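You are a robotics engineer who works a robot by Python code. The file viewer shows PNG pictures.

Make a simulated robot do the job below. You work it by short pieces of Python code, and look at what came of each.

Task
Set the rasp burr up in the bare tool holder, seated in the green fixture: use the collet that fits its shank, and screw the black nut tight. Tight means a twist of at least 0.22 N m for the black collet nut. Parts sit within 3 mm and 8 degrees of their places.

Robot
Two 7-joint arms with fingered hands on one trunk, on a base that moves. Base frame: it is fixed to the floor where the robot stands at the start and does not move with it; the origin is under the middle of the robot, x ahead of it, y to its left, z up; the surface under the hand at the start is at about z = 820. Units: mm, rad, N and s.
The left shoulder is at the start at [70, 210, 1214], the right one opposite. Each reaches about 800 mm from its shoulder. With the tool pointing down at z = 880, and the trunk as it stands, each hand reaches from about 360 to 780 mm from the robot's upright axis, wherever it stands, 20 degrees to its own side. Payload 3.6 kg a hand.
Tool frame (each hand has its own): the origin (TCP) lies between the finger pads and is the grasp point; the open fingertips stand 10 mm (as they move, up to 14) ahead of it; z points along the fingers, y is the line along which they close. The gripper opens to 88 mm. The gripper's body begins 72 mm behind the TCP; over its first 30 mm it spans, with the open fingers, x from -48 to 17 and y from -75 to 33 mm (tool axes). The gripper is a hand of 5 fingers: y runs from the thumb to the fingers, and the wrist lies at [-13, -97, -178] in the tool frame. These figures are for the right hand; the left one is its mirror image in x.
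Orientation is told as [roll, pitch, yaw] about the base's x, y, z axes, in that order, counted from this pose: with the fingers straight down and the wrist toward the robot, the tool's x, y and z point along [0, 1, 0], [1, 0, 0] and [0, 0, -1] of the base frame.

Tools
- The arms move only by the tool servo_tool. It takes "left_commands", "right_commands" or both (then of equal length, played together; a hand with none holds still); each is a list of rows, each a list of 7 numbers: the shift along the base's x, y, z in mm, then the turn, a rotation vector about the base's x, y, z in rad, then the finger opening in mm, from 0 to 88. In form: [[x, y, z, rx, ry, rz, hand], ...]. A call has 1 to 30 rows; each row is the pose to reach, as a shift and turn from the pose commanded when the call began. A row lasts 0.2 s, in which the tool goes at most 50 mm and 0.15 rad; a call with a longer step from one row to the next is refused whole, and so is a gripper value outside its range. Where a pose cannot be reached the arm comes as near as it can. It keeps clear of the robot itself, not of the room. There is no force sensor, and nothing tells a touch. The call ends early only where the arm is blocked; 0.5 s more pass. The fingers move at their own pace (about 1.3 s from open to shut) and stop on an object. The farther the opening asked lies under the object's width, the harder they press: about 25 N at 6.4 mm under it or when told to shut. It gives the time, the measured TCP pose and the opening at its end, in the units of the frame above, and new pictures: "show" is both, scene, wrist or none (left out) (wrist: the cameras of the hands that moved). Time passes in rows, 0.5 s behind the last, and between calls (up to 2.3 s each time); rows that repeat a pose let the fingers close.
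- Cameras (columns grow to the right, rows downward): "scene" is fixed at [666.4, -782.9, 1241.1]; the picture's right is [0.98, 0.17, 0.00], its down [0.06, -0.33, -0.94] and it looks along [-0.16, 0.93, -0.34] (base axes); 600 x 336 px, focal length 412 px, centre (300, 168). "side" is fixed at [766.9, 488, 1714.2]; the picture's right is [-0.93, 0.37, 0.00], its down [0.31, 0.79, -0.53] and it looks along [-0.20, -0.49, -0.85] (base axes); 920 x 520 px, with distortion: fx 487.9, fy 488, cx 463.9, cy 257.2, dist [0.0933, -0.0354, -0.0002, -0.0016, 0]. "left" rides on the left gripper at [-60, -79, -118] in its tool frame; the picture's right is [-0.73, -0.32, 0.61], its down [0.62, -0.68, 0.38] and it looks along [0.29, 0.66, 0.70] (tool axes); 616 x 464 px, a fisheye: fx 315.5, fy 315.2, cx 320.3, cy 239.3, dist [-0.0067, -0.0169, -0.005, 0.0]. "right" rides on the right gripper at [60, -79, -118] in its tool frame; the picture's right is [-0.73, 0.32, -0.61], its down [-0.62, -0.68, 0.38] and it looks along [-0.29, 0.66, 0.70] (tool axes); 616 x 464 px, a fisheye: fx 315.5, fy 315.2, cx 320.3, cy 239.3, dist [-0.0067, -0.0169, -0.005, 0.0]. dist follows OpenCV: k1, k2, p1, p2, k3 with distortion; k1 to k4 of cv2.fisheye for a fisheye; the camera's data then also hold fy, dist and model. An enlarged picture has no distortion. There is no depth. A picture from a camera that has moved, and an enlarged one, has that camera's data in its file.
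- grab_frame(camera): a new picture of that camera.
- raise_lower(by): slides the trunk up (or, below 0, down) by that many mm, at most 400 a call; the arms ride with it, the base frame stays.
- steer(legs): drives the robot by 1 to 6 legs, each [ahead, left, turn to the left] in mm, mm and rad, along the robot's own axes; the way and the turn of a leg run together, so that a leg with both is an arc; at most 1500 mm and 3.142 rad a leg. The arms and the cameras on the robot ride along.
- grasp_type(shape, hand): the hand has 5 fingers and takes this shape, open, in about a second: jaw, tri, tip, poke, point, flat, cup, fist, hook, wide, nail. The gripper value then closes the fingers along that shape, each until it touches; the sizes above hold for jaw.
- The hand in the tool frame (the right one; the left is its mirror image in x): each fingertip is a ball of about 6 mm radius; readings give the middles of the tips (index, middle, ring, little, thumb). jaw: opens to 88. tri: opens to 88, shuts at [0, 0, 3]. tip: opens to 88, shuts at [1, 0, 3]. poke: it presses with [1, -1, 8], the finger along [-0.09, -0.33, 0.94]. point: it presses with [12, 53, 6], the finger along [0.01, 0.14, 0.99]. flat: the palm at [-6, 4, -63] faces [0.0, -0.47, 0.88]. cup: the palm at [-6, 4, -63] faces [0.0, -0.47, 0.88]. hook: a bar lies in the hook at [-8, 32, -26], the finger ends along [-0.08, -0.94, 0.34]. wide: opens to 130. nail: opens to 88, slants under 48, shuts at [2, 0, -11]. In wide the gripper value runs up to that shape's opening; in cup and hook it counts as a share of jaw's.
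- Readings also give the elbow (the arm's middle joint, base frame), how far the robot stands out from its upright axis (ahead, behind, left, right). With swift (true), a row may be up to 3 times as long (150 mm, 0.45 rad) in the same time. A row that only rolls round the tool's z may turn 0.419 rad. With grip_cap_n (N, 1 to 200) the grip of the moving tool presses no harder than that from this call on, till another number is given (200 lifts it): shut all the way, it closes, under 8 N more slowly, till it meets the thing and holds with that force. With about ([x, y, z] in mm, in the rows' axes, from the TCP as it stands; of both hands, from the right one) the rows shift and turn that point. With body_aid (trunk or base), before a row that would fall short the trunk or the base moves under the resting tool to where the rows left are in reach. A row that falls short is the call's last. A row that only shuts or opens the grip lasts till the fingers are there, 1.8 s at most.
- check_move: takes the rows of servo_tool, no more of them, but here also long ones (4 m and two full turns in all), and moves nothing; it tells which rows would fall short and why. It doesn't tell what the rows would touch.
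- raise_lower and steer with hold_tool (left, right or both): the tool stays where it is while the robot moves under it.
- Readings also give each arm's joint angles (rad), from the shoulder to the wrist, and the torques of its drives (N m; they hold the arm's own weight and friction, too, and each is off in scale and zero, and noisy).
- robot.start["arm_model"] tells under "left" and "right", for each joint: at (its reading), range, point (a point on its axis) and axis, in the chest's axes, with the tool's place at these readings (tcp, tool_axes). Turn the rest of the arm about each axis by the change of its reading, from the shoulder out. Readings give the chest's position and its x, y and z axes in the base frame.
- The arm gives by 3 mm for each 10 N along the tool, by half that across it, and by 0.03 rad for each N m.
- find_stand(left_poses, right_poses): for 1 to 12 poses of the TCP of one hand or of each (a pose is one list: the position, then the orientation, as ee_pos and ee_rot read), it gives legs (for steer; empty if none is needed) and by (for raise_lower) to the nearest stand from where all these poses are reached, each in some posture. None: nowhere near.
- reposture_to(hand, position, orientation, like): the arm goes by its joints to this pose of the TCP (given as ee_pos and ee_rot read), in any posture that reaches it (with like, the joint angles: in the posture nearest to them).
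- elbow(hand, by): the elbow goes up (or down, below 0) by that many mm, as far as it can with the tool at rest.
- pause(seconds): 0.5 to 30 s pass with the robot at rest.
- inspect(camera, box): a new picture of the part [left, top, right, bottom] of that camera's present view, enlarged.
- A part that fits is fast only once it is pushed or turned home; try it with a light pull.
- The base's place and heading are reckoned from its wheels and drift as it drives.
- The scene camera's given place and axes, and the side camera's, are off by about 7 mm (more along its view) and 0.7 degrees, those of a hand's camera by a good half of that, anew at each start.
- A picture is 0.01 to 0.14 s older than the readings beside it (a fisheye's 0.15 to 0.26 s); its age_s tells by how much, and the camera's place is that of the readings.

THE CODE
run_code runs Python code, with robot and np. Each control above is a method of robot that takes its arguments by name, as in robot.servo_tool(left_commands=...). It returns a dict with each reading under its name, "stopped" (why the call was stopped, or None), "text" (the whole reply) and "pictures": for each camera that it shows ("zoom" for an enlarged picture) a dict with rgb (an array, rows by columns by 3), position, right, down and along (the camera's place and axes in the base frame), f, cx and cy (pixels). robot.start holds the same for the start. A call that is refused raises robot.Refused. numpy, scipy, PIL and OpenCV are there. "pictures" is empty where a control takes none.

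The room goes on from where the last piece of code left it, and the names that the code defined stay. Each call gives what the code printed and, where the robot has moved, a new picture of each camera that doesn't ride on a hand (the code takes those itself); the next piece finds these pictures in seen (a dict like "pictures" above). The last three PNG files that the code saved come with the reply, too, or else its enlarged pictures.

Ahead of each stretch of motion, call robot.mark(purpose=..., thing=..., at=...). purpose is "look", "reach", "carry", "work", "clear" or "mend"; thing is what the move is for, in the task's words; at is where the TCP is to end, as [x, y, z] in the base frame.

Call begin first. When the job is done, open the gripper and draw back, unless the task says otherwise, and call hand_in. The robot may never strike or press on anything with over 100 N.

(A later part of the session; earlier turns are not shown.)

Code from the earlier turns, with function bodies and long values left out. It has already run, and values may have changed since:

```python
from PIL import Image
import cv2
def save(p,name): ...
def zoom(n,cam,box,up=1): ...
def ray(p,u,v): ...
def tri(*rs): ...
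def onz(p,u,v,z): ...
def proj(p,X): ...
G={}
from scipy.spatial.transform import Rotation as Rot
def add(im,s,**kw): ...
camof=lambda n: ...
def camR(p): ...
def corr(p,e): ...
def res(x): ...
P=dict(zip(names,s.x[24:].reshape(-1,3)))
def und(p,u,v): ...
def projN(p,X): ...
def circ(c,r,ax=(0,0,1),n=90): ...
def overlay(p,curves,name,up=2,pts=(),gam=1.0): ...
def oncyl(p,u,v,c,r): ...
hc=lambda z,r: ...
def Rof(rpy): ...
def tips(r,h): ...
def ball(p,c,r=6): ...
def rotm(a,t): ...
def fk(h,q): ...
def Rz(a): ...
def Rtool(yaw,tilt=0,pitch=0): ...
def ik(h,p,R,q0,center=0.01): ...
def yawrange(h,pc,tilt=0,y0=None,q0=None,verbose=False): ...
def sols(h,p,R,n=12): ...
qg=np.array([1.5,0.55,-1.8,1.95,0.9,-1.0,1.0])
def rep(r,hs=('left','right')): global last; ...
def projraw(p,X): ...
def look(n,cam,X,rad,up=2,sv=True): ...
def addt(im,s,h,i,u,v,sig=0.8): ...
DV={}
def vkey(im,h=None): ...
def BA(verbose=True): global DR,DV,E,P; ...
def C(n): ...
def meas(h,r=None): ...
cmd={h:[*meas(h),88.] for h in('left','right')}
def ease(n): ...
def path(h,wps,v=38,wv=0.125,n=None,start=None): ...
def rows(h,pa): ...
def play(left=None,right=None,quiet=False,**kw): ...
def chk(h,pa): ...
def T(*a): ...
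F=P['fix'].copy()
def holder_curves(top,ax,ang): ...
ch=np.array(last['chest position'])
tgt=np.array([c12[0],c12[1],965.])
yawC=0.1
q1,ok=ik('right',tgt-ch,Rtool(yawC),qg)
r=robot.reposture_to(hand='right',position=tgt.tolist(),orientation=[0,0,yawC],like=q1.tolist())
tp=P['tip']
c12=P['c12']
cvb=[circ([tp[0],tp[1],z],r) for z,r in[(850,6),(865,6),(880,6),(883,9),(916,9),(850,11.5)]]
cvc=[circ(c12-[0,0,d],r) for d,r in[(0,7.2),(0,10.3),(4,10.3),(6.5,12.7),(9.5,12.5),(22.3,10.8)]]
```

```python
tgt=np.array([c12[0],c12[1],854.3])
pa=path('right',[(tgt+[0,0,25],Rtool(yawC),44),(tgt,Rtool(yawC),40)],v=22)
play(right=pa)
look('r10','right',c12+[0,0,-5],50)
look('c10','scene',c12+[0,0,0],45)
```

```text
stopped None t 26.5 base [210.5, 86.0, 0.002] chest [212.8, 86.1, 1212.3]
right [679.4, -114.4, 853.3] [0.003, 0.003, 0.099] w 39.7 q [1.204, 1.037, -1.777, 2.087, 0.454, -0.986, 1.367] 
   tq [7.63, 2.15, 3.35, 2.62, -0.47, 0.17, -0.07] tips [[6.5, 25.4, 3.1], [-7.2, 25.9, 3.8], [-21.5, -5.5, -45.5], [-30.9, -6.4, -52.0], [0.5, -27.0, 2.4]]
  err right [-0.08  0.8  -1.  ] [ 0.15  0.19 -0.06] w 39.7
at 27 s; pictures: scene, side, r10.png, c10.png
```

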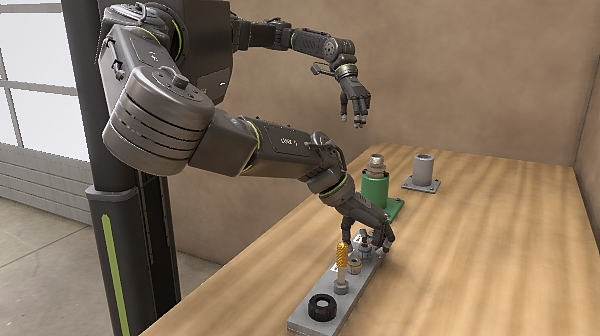

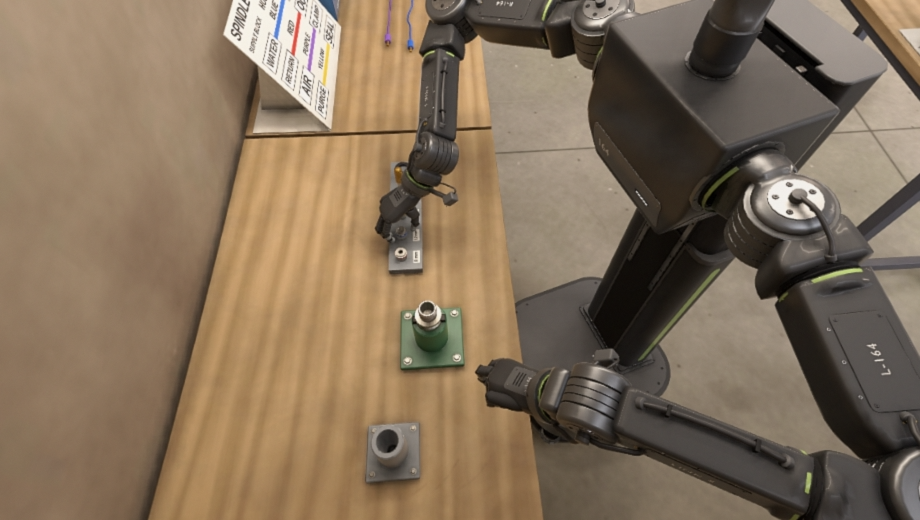

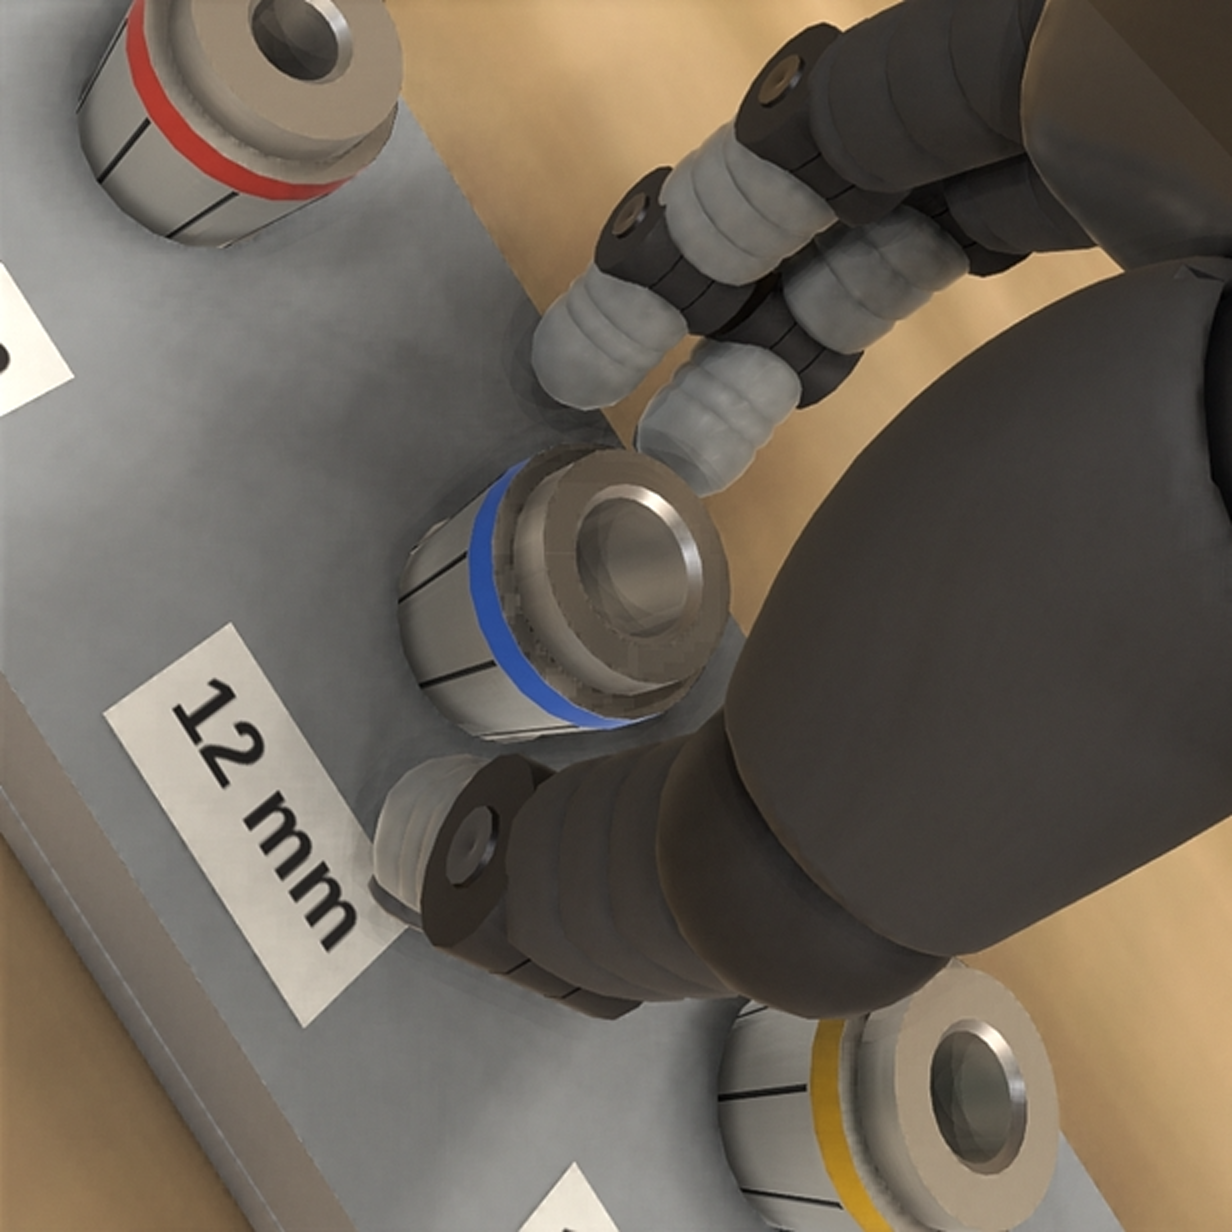

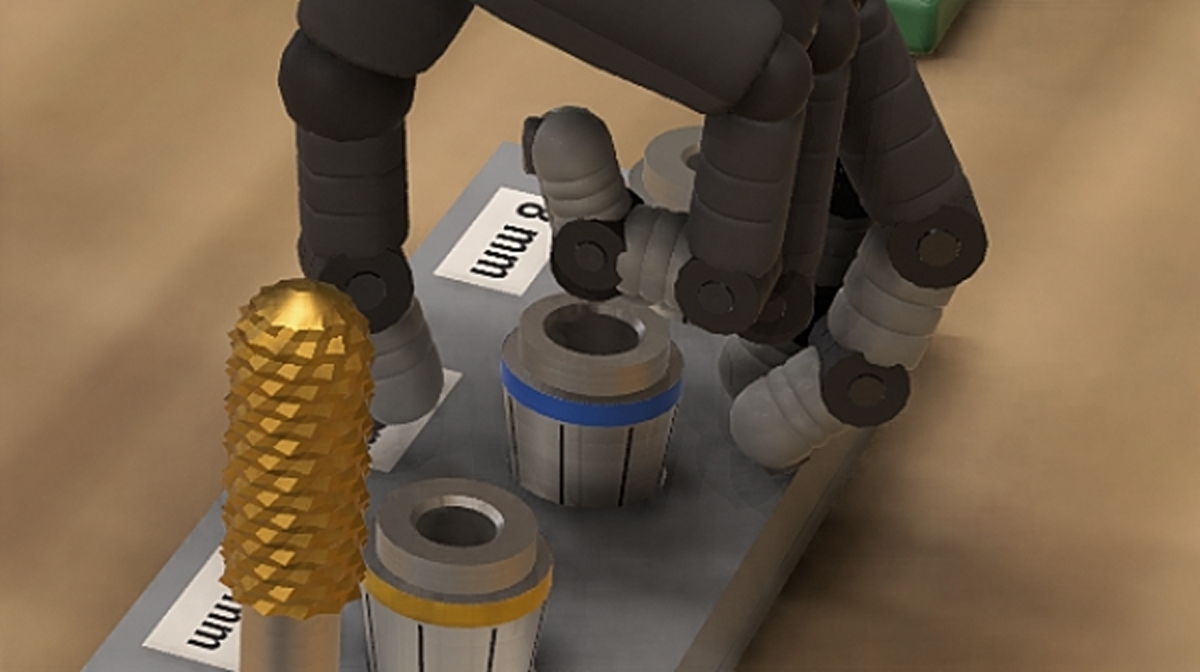

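```python
add('r10',2,c12=(640,560),c10=(979,1096),c8=(301,25))
addt('r10',2,'right',0,588,353,0.5);addt('r10',2,'right',1,693,440,0.6);addt('c10',2,'right',1,773,426,0.6);addt('c10',2,'right',4,402,381,0.6)
BA(False);c12=P['c12'];k=('right',last['clock']);p,R=meas('right');print(c12,p+DV[k][:3],(c12-p-DV[k][:3])@R)
d=c12-(p+DV[k][:3]);d[2]=0.8
print(d)
if np.abs(d[:2]).max()<2:
    tgt=cmd['right'][0]+d
    play(right=[(tgt,Rtool(yawC),30),(tgt,Rtool(yawC),0)],grip_cap_n=12)
    robot.mark(purpose='carry',thing='12 mm collet',at=[697,125,963])
    look('r11','right',c12+[0,0,-5],45)
```

```text
[ 679.58 -115.07  859.94] [ 679.68 -114.46  853.42] [-0.58 -0.18 -6.52]
[-0.1  -0.61  0.8 ]
stopped None t 28.1 base [210.6, 86.0, 0.002] chest [212.9, 86.0, 1212.3]
right [679.0, -115.2, 855.2] [0.003, 0.003, 0.099] w 19.1 q [1.206, 1.038, -1.775, 2.091, 0.456, -0.988, 1.365] 
   tq [8.0, 1.93, 3.87, 3.06, -0.46, 0.13, -0.07] tips [[8.0, 13.8, 3.4], [-7.4, 14.8, 3.3], [-19.6, -6.0, -48.2], [-29.4, -6.2, -54.3], [1.7, -16.1, 2.2]]
  err right [-0.38  0.61  0.1 ] [ 0.15  0.19 -0.06] w 19.1
at 28 s; pictures: scene, side, r11.png
```

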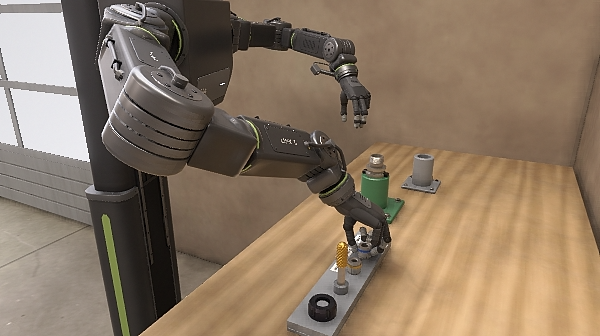

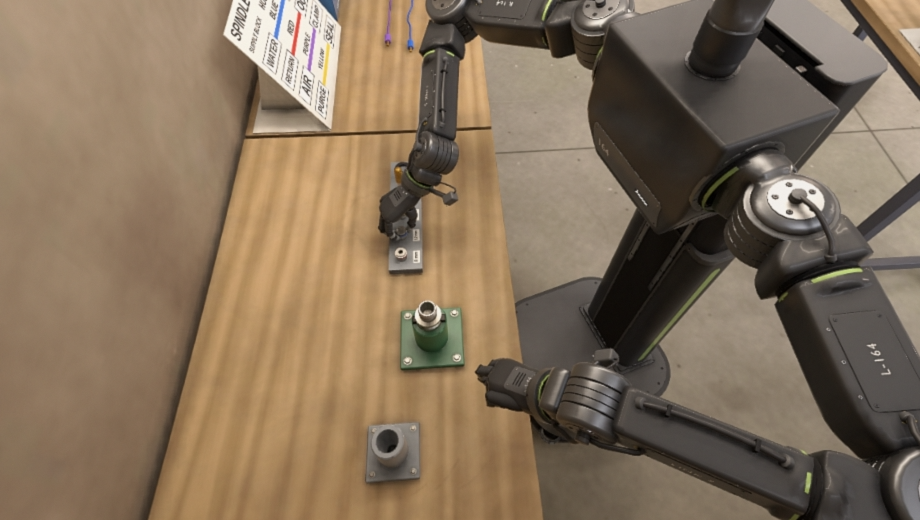

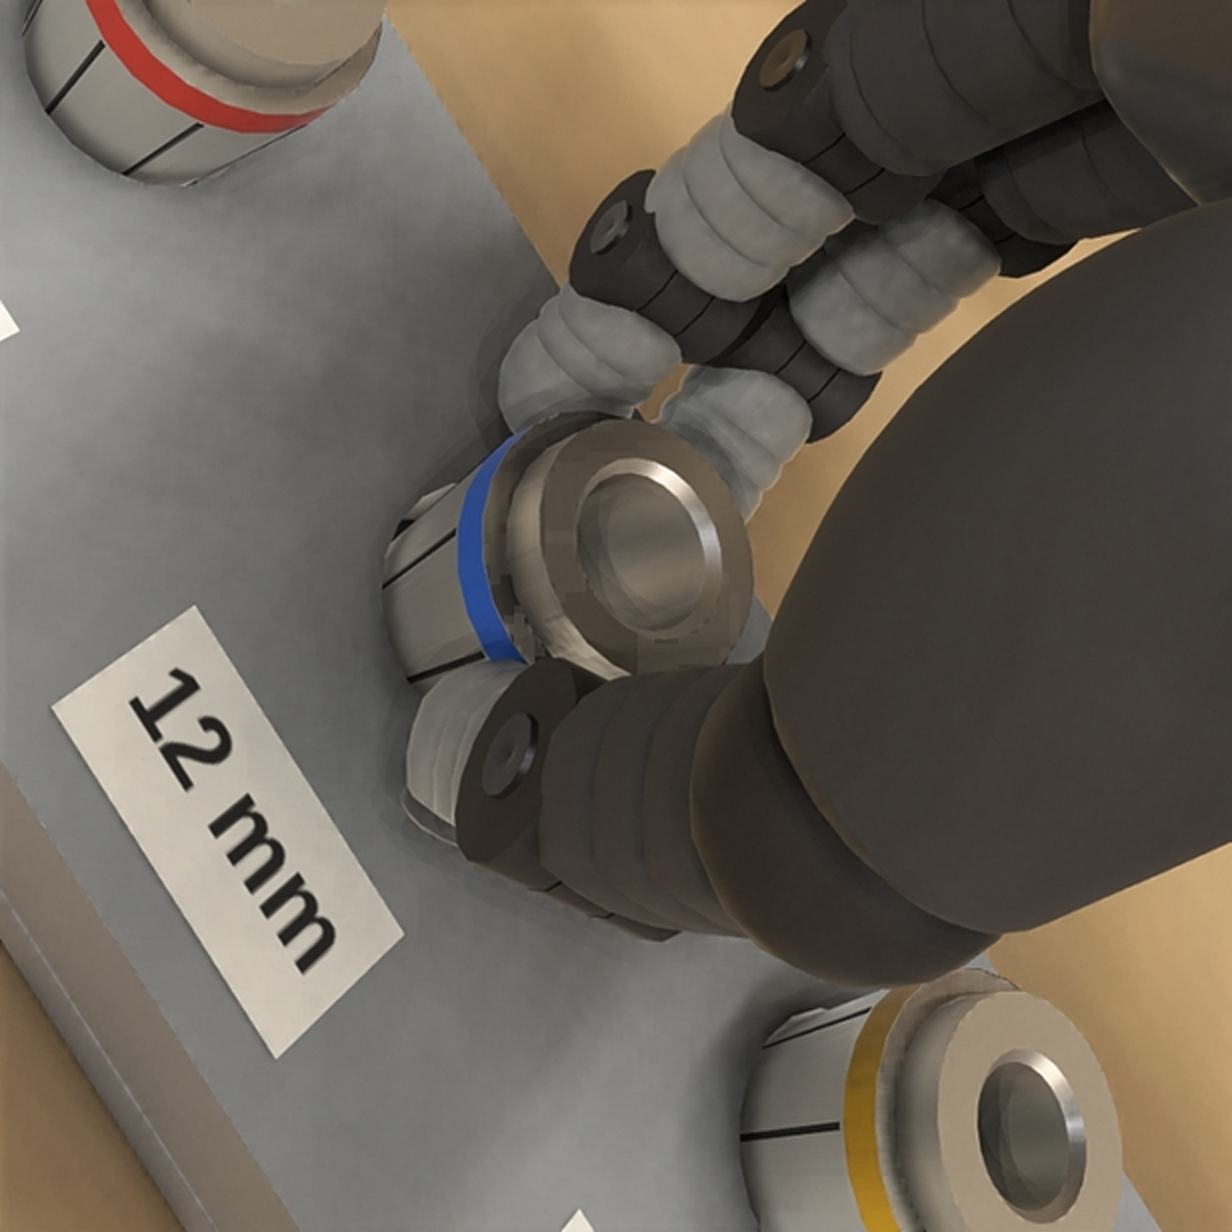

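```python
TOP=P['top'].copy();print(TOP)
p0=cmd['right'][0].copy();yawI=0.6
tgt=np.array([TOP[0],TOP[1],993.])
pa=path('right',[(p0+[0,0,25],Rtool(yawC),0)],v=12,n=3)
pa+=path('right',[(p0+[1,15,85],Rtool(yawC+0.05),0),(np.array([690,30,1008]),Rtool(0.4),0),(tgt+[-1,-15,10],Rtool(yawI),0),(tgt,Rtool(yawI),0)],v=34,start=pa[-1])
chk('right',pa)
play(right=pa)
look('r12','right',TOP+[0,0,-10],70)
look('c12_','scene',TOP+[0,0,15],45)
look('l12','left',TOP+[0,0,-10],70)
```

```text
[697.08 125.03 954.28]
every row is in reach
right fingertips at the last pose, as now bent (base frame): [[704.0, 140.0, 990.0], [713.0, 128.0, 990.0], [703.0, 105.0, 1042.0], [708.0, 96.0, 1047.0], [683.0, 117.0, 991.0]]
stopped None t 31.8 base [210.5, 86.0, 0.002] chest [214.4, 85.2, 1211.8]
right [697.6, 124.6, 990.7] [0.001, 0.004, 0.601] w 18.3 q [1.52, 0.442, -1.644, 1.927, 0.948, -1.122, 1.04] 
   tq [10.8, 0.91, 5.05, 1.32, -0.43, 0.28, -0.03] tips [[8.0, 13.6, 2.8], [-8.0, 14.1, 2.9], [-21.4, -4.5, -55.0], [-30.5, -4.9, -59.3], [1.7, -16.1, 2.2]]
  err right [ 0.52 -0.43 -2.3 ] [-0.08  0.22  0.06] w 18.3
at 32 s; pictures: scene, side, r12.png, c12_.png, l12.png
```

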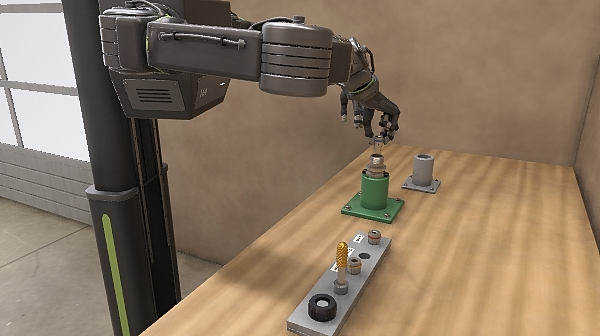

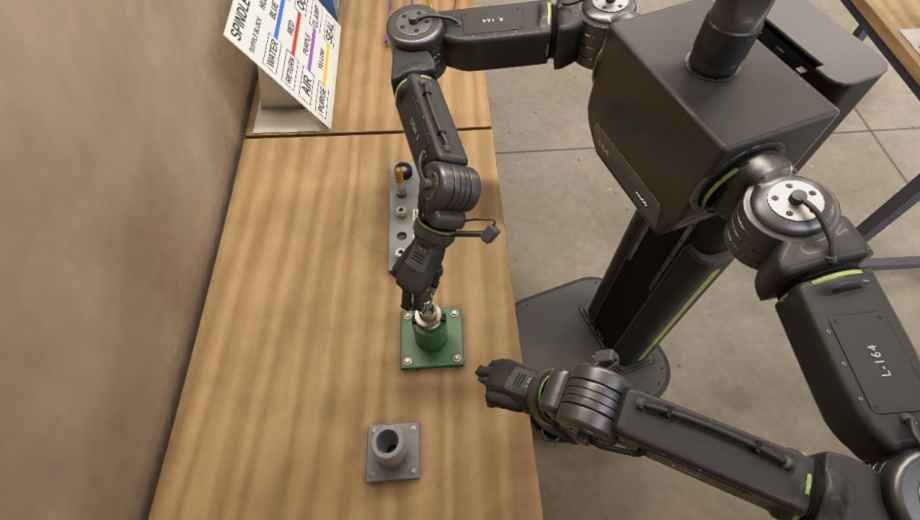

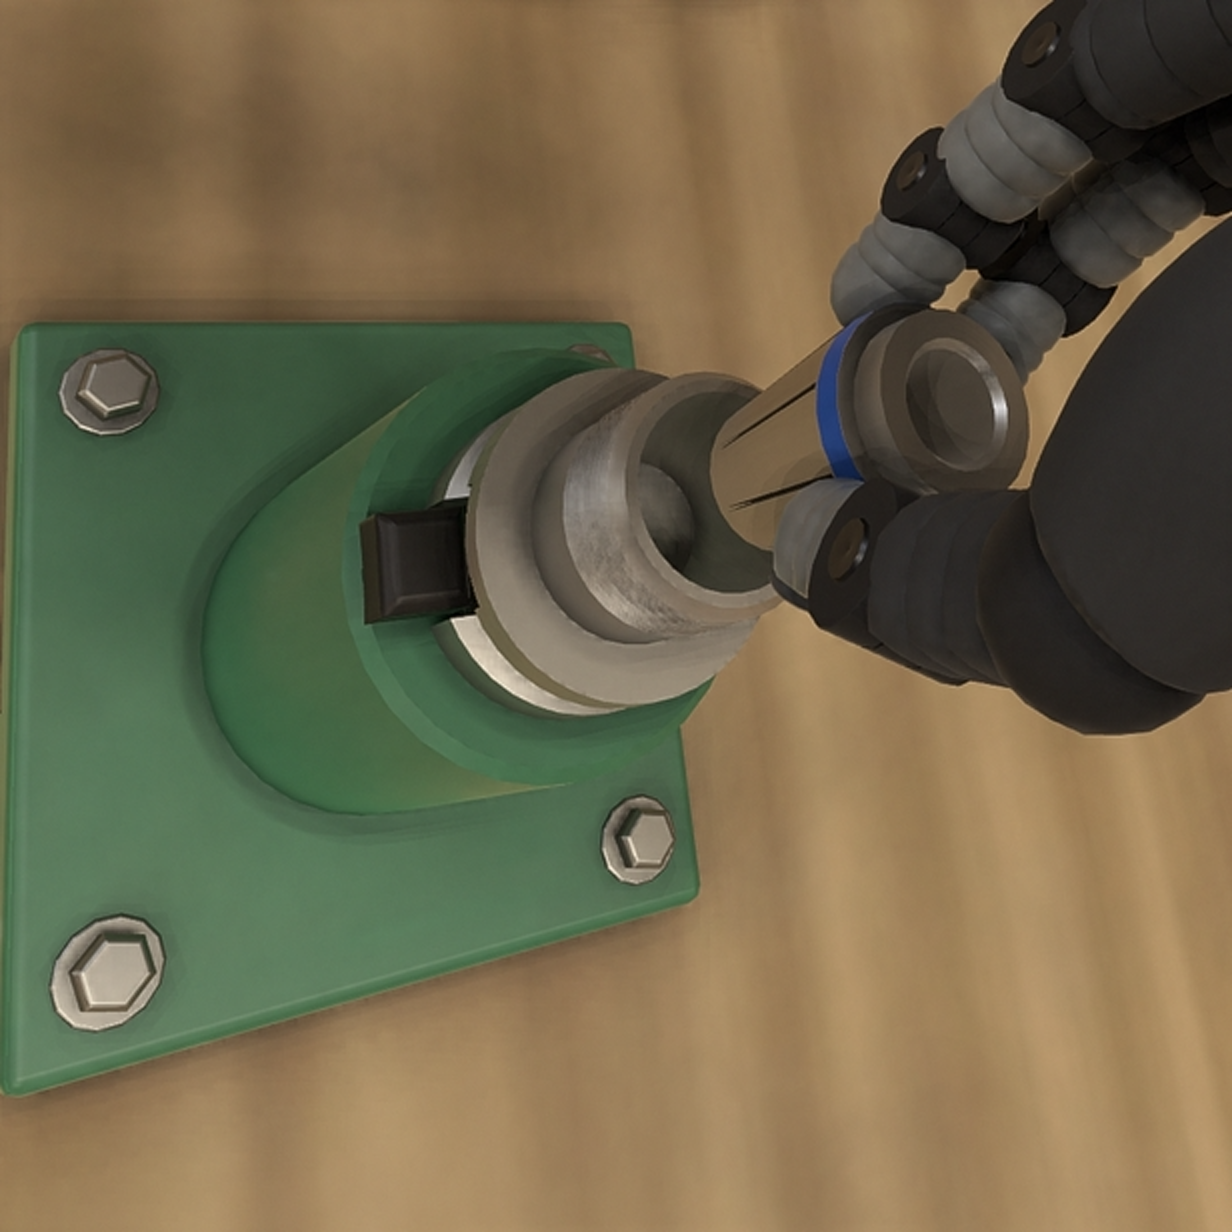

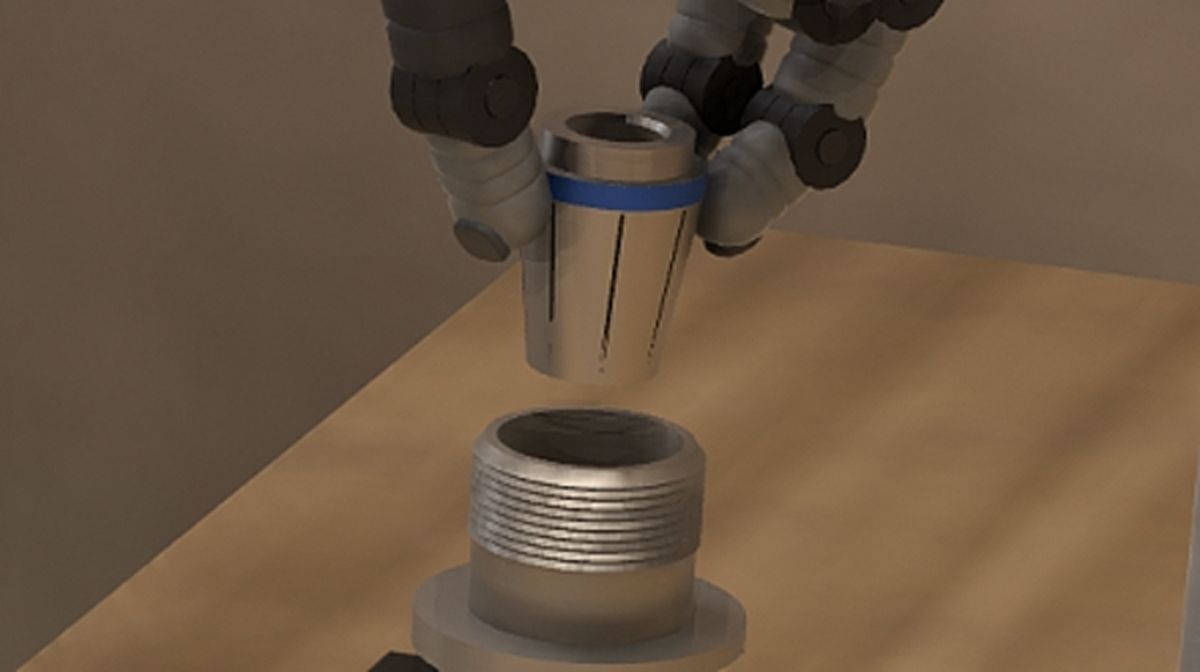

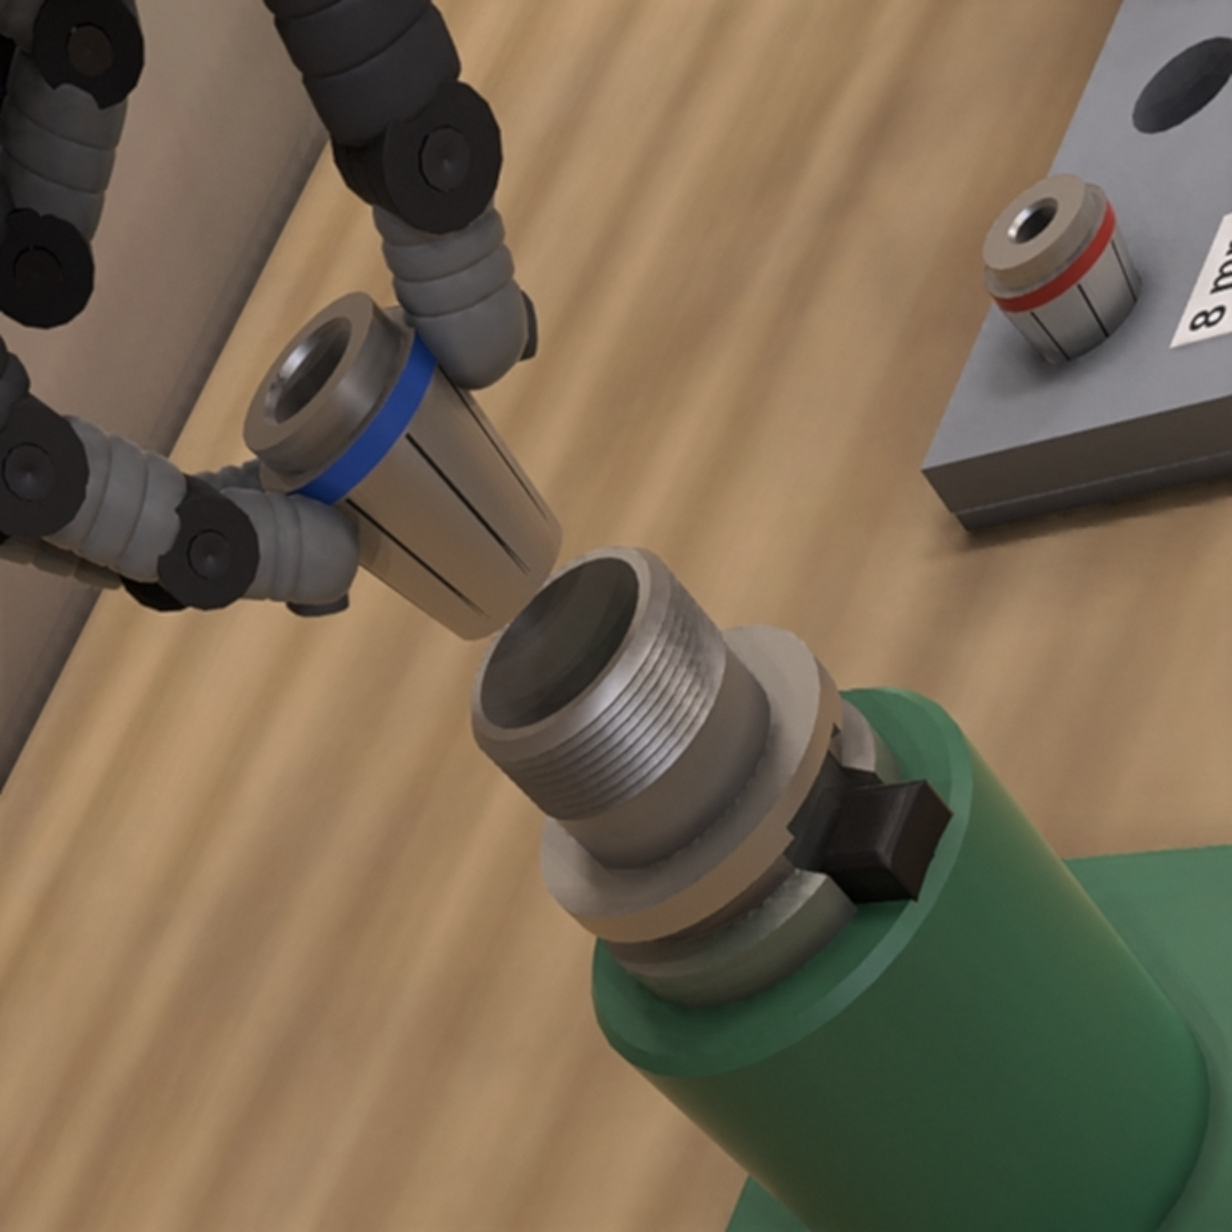

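```python
add('r12',2,b4=(113,384),b2=(113,971),b1=(645,838),keyN=(417,564))
add('l12',2,c8=(1031,220),rackA=(921,469),top=(559,642))
add('c12_',2,top=(588,439))
addt('l12',2,'right',4,476,338,0.5);addt('l12',2,'right',0,308,553,0.5)
BA();TOP=P['top'].copy();print('TOP',TOP)
ct,e=T(('r12',2,957,404),('c12_',2,618,127),('l12',2,309,368));print(ct,e)
cb,e=T(('c12_',2,592,365),('l12',2,512,574));print(cb,e)
def collet_curves(t,ax): return [circ(t-ax*d,r,ax) for d,r in[(0,7.2),(0,10.3),(4.5,12.6),(7.5,12.3),(34,9)]]
ax=(ct-cb)/np.linalg.norm(ct-cb);print(ax,np.linalg.norm(ct-cb))
def multi(ns,cv,name='o1.png',gam=1,X=None,rad=None,pts=(),sz=620):
    ims=[]
    for n in ns:
        p=C(n);im=overlay(p,cv,None,up=3,gam=gam,pts=pts)
        if X is not None:
            uv=(projN(p,ball(p,X,rad))+.5)*3-.5;c=uv.mean(0);h=np.ptp(uv,axis=0).max()/2;s=sz/2/h
            im=cv2.warpAffine(im,np.array([[s,0,sz/2-s*c[0]],[0,s,sz/2-s*c[1]]]),(sz,sz),flags=cv2.INTER_AREA if s<1 else cv2.INTER_CUBIC)
        ims.append(im)
    Image.fromarray(np.hstack(ims)).save(name)
multi(['r12','c12_','l12'],collet_curves(ct,ax)+[circ(TOP,12.7)],X=TOP+[0,0,20],rad=34)
```

```text
side [-0.69  3.07 -3.72] [-0.23 -0.36 -0.04] sd [1.63 1.47 1.18]
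scene [ 4.86 -5.21  1.77] [-0.14  0.49  0.28] sd [1.24 1.19 1.56]
left [ 1.75 -1.09 -3.  ] [0.22 0.12 0.75] sd [0.46 0.5  0.52]
right [-1.94 -1.1  -5.63] [-0.07 -0.22  0.08] sd [0.51 0.47 0.56]
drift [0.52 1.93] 0.07381890466544906
('left', 0.0) [ 0.05  0.07 -0.52] [ 0.01 -0.17 -0.03]
('left', 2.6) [0.89 0.32 0.2 ] [ 0.1  -0.17  0.1 ]
('left', 6.0) [0.67 0.06 0.5 ] [-0.01  0.04 -0.04]
('left', 8.7) [-0.21 -0.22  0.  ] [-0.02  0.03 -0.01]
('left', 10.5) [-0.02  0.21  0.15] [0.07 0.01 0.01]
('left', 13.4) [-0.3   0.32  0.06] [0.23 0.1  0.3 ]
('left', 20.1) [-0.29 -0.72 -0.08] [-0.08  0.04 -0.12]
('left', 31.8) [-0.19 -0.11  0.08] [-0.01  0.02 -0.16]
('right', 0.0) [-0.04 -0.04  0.31] [0.07 0.05 0.05]
('right', 2.6) [ 0.09  0.64 -0.34] [ 0.07 -0.11  0.01]
('right', 24.5) [-0.2  -0.43 -1.49] [-0.05 -0.13 -0.17]
('right', 26.5) [0.27 0.11 0.08] [-0.01  0.    0.02]
('right', 31.8) [-0.04 -0.55 -0.07] [-0.18  0.1   0.  ]
hold [825.09 294.45 949.75] [0.5  0.51 0.55]
fix [696.34 125.64 908.01] [0.39 0.42 0.47]
keyF [719.21 118.62 915.77] [0.4  0.44 0.46]
keyN [673.77 133.42 915.77] [0.37 0.39 0.46]
c12 [ 679.33 -114.95  859.94] [0.46 0.46 0.45]
tip [ 643.8  -223.87  926.03] [0.53 0.6  0.47]
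nut [ 620.85 -281.8   858.12] [0.61 0.61 0.52]
rackA [731.17 -42.6  837.61] [0.45 0.43 0.47]
rms 0.20309451436407902 [(('s_rack', 'c10'), array([-0.72, -0.13])), (('l_hold', 'hold'), array([-0.23, -0.56])), (('l_fix', 'keyN'), array([-0.11, -0.65])), (('l1_fix', 'b4'), array([0.81, 0.04])), (('s8', 'b1'), array([-0.58,  0.09])), (('r9f', 'b4'), array([ 0.23, -0.58])), (('r9f', 'h4'), array([-0.22,  0.65]))]
tips [('l_th', 0, array([ 0.6, -1.8])), ('l_th', 1, array([-0.7, -0.6])), ('l_th', 2, array([-0.7, -1.9])), ('l_th', 4, array([ 0.6, -0.2])), ('r_th', 0, array([ 0.7, -0.8])), ('r_th', 1, array([-0.2,  0.6])), ('r_th', 2, array([ 0.4, -0.7])), ('r_th', 4, array([0.5, 0.4])), ('c_rh', 4, array([ 0.1, -0.3])), ('c_rh', 2, array([ 0.4, -0.3])), ('c_rh', 4, array([ 0.1, -0.5])), ('s_rh', 4, array([-0.3,  0.6])), ('s_rh', 0, array([-0.6, -0.9])), ('l2_hold', 0, array([-0.4, -0.5])), ('l2_hold', 1, array([0.1, 1. ])), ('r10', 0, array([-1.8,  1.5])), ('r10', 1, array([-0.8,  2.2])), ('c10', 1, array([-1.5,  0.1])), ('c10', 4, array([0.3, 0.9])), ('l12', 4, array([0.2, 0.9])), ('l12', 0, array([-0.4, -0.2]))]
TOP [697.   125.15 954.13]
[698.29 124.03 999.05] [0.8, 0.1, 0.6]
[696.51 123.94 964.77] [0.4, 0.4]
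[0.05 0.   1.  ] 34.32642965536418
at 32 s; pictures: o1.png
```

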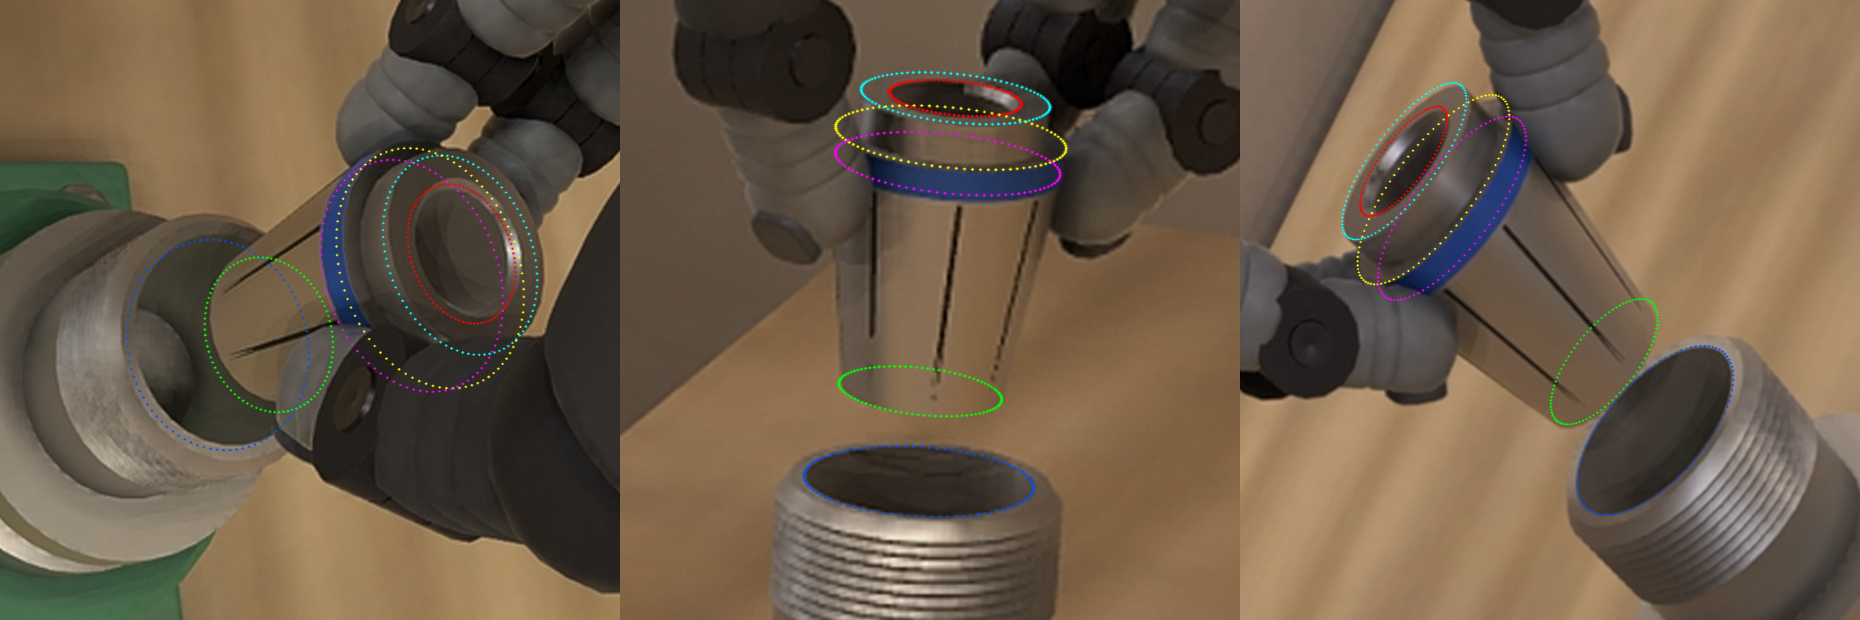

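```python
p0=cmd['right'][0].copy();Rc=Rot.from_rotvec([0,-0.045,0]).as_matrix()@cmd['right'][1]
pa=path('right',[(p0+[-0.8,1.0,-9],Rc,0),(p0+[-0.8,1.1,-25.5],Rc,0)],v=7)
play(right=pa)
look('c13','scene',TOP+[0,0,5],40)
look('l13','left',TOP+[0,0,5],40)
multi(['c13','l13'],[circ(TOP,12.7)],X=TOP+[0,0,5],rad=30)
```

```text
stopped None t 33.2 base [210.6, 86.0, 0.002] chest [214.4, 85.2, 1211.8]
right [696.4, 127.0, 966.4] [-0.025, -0.034, 0.599] w 18.3 q [1.463, 0.433, -1.677, 1.936, 0.813, -1.107, 1.087] 
   tq [10.64, 0.1, 4.51, 1.36, -0.53, 0.32, -0.05] tips [[8.0, 13.6, 2.8], [-8.0, 14.1, 2.9], [-21.4, -4.5, -55.0], [-30.5, -4.9, -59.3], [1.7, -16.1, 2.2]]
  err right [ 0.12  0.87 -1.1 ] [-0.08  0.16 -0.08] w 18.3
at 33 s; pictures: scene, side, c13.png, l13.png, o1.png
```

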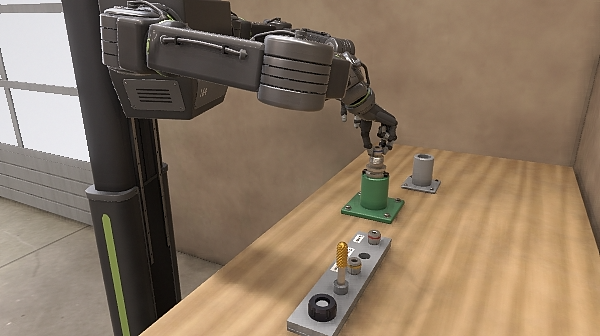

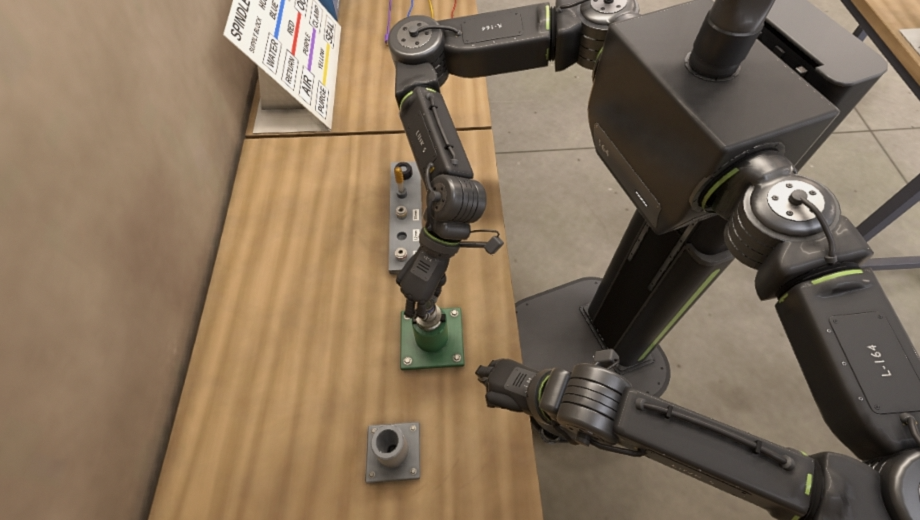

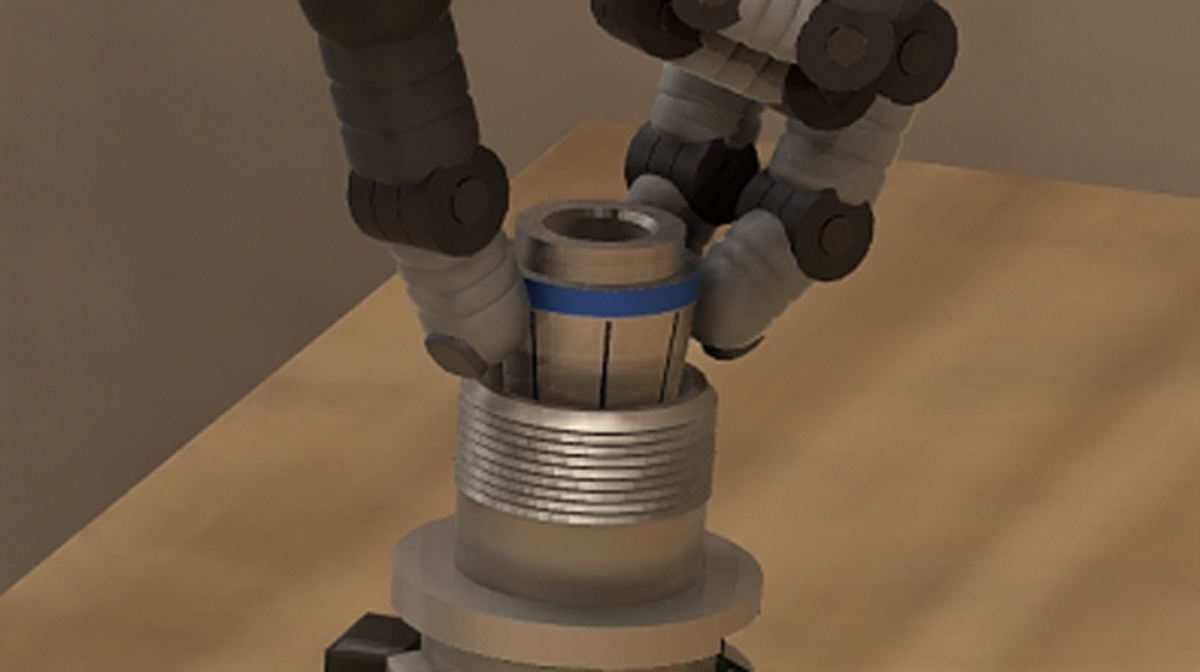

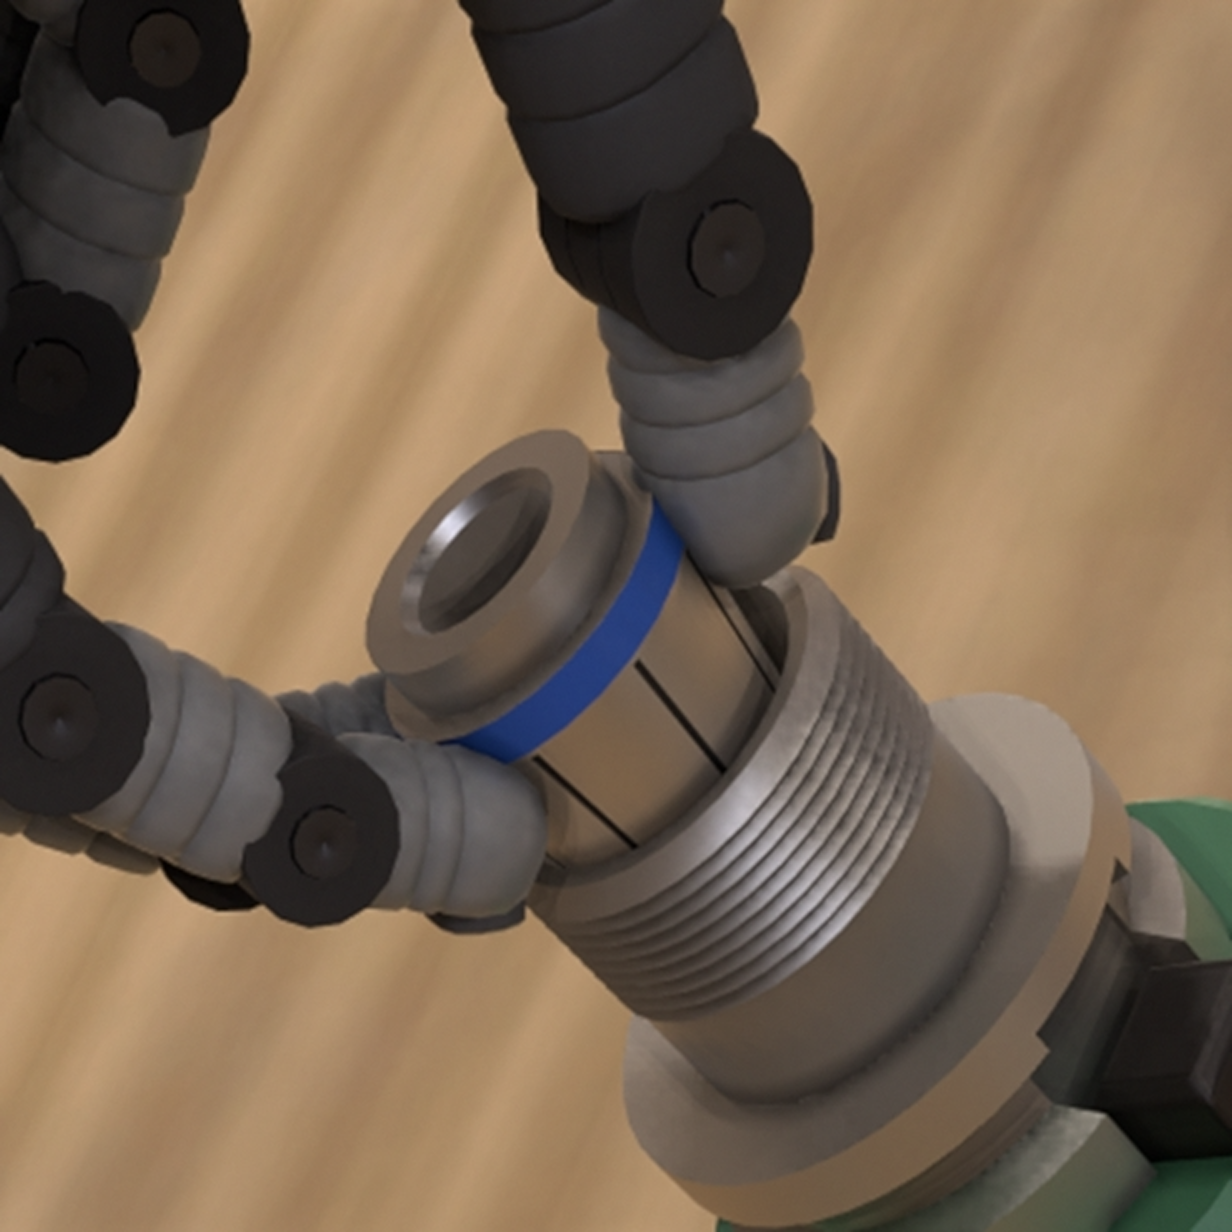

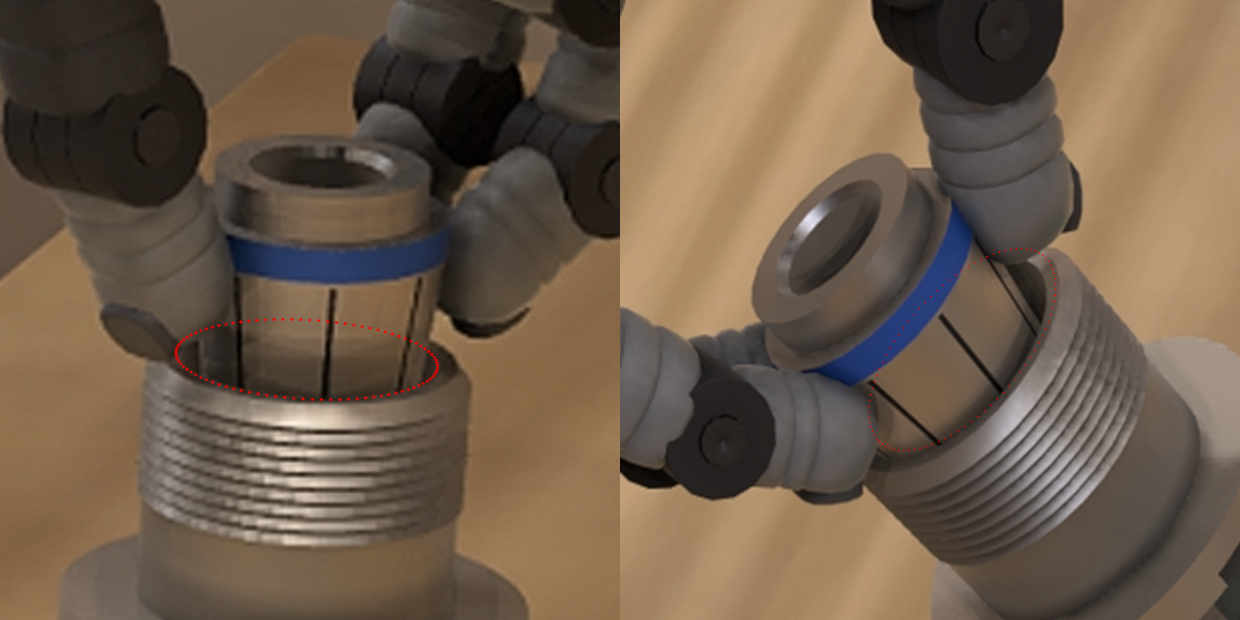

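```python
robot.mark(purpose='clear',thing='12 mm collet',at=[697,125,966])
p0=cmd['right'][0].copy()+[0,0,-1]
play(right=[(p0,Rc,22),(p0,Rc,36)])
look('c14','scene',TOP+[0,0,0],35)
look('l14','left',TOP+[0,0,-10],55)
look('r14','right',TOP+[0,0,-10],55)
```

```text
stopped None t 34.9 base [210.5, 86.0, 0.002] chest [214.4, 85.2, 1211.8]
right [696.0, 127.0, 965.7] [-0.025, -0.034, 0.599] w 35.5 q [1.461, 0.435, -1.679, 1.937, 0.81, -1.107, 1.091] 
   tq [10.88, 0.3, 4.49, 1.56, -0.45, 0.25, -0.07] tips [[7.7, 24.1, 3.4], [-6.9, 23.4, 4.6], [-21.3, -6.0, -48.0], [-30.6, -7.0, -51.8], [-0.2, -25.4, 2.1]]
  err right [-0.28  0.87 -0.8 ] [-0.08  0.16 -0.08] w 35.5
at 35 s; pictures: scene, side, c14.png, l14.png, r14.png
```

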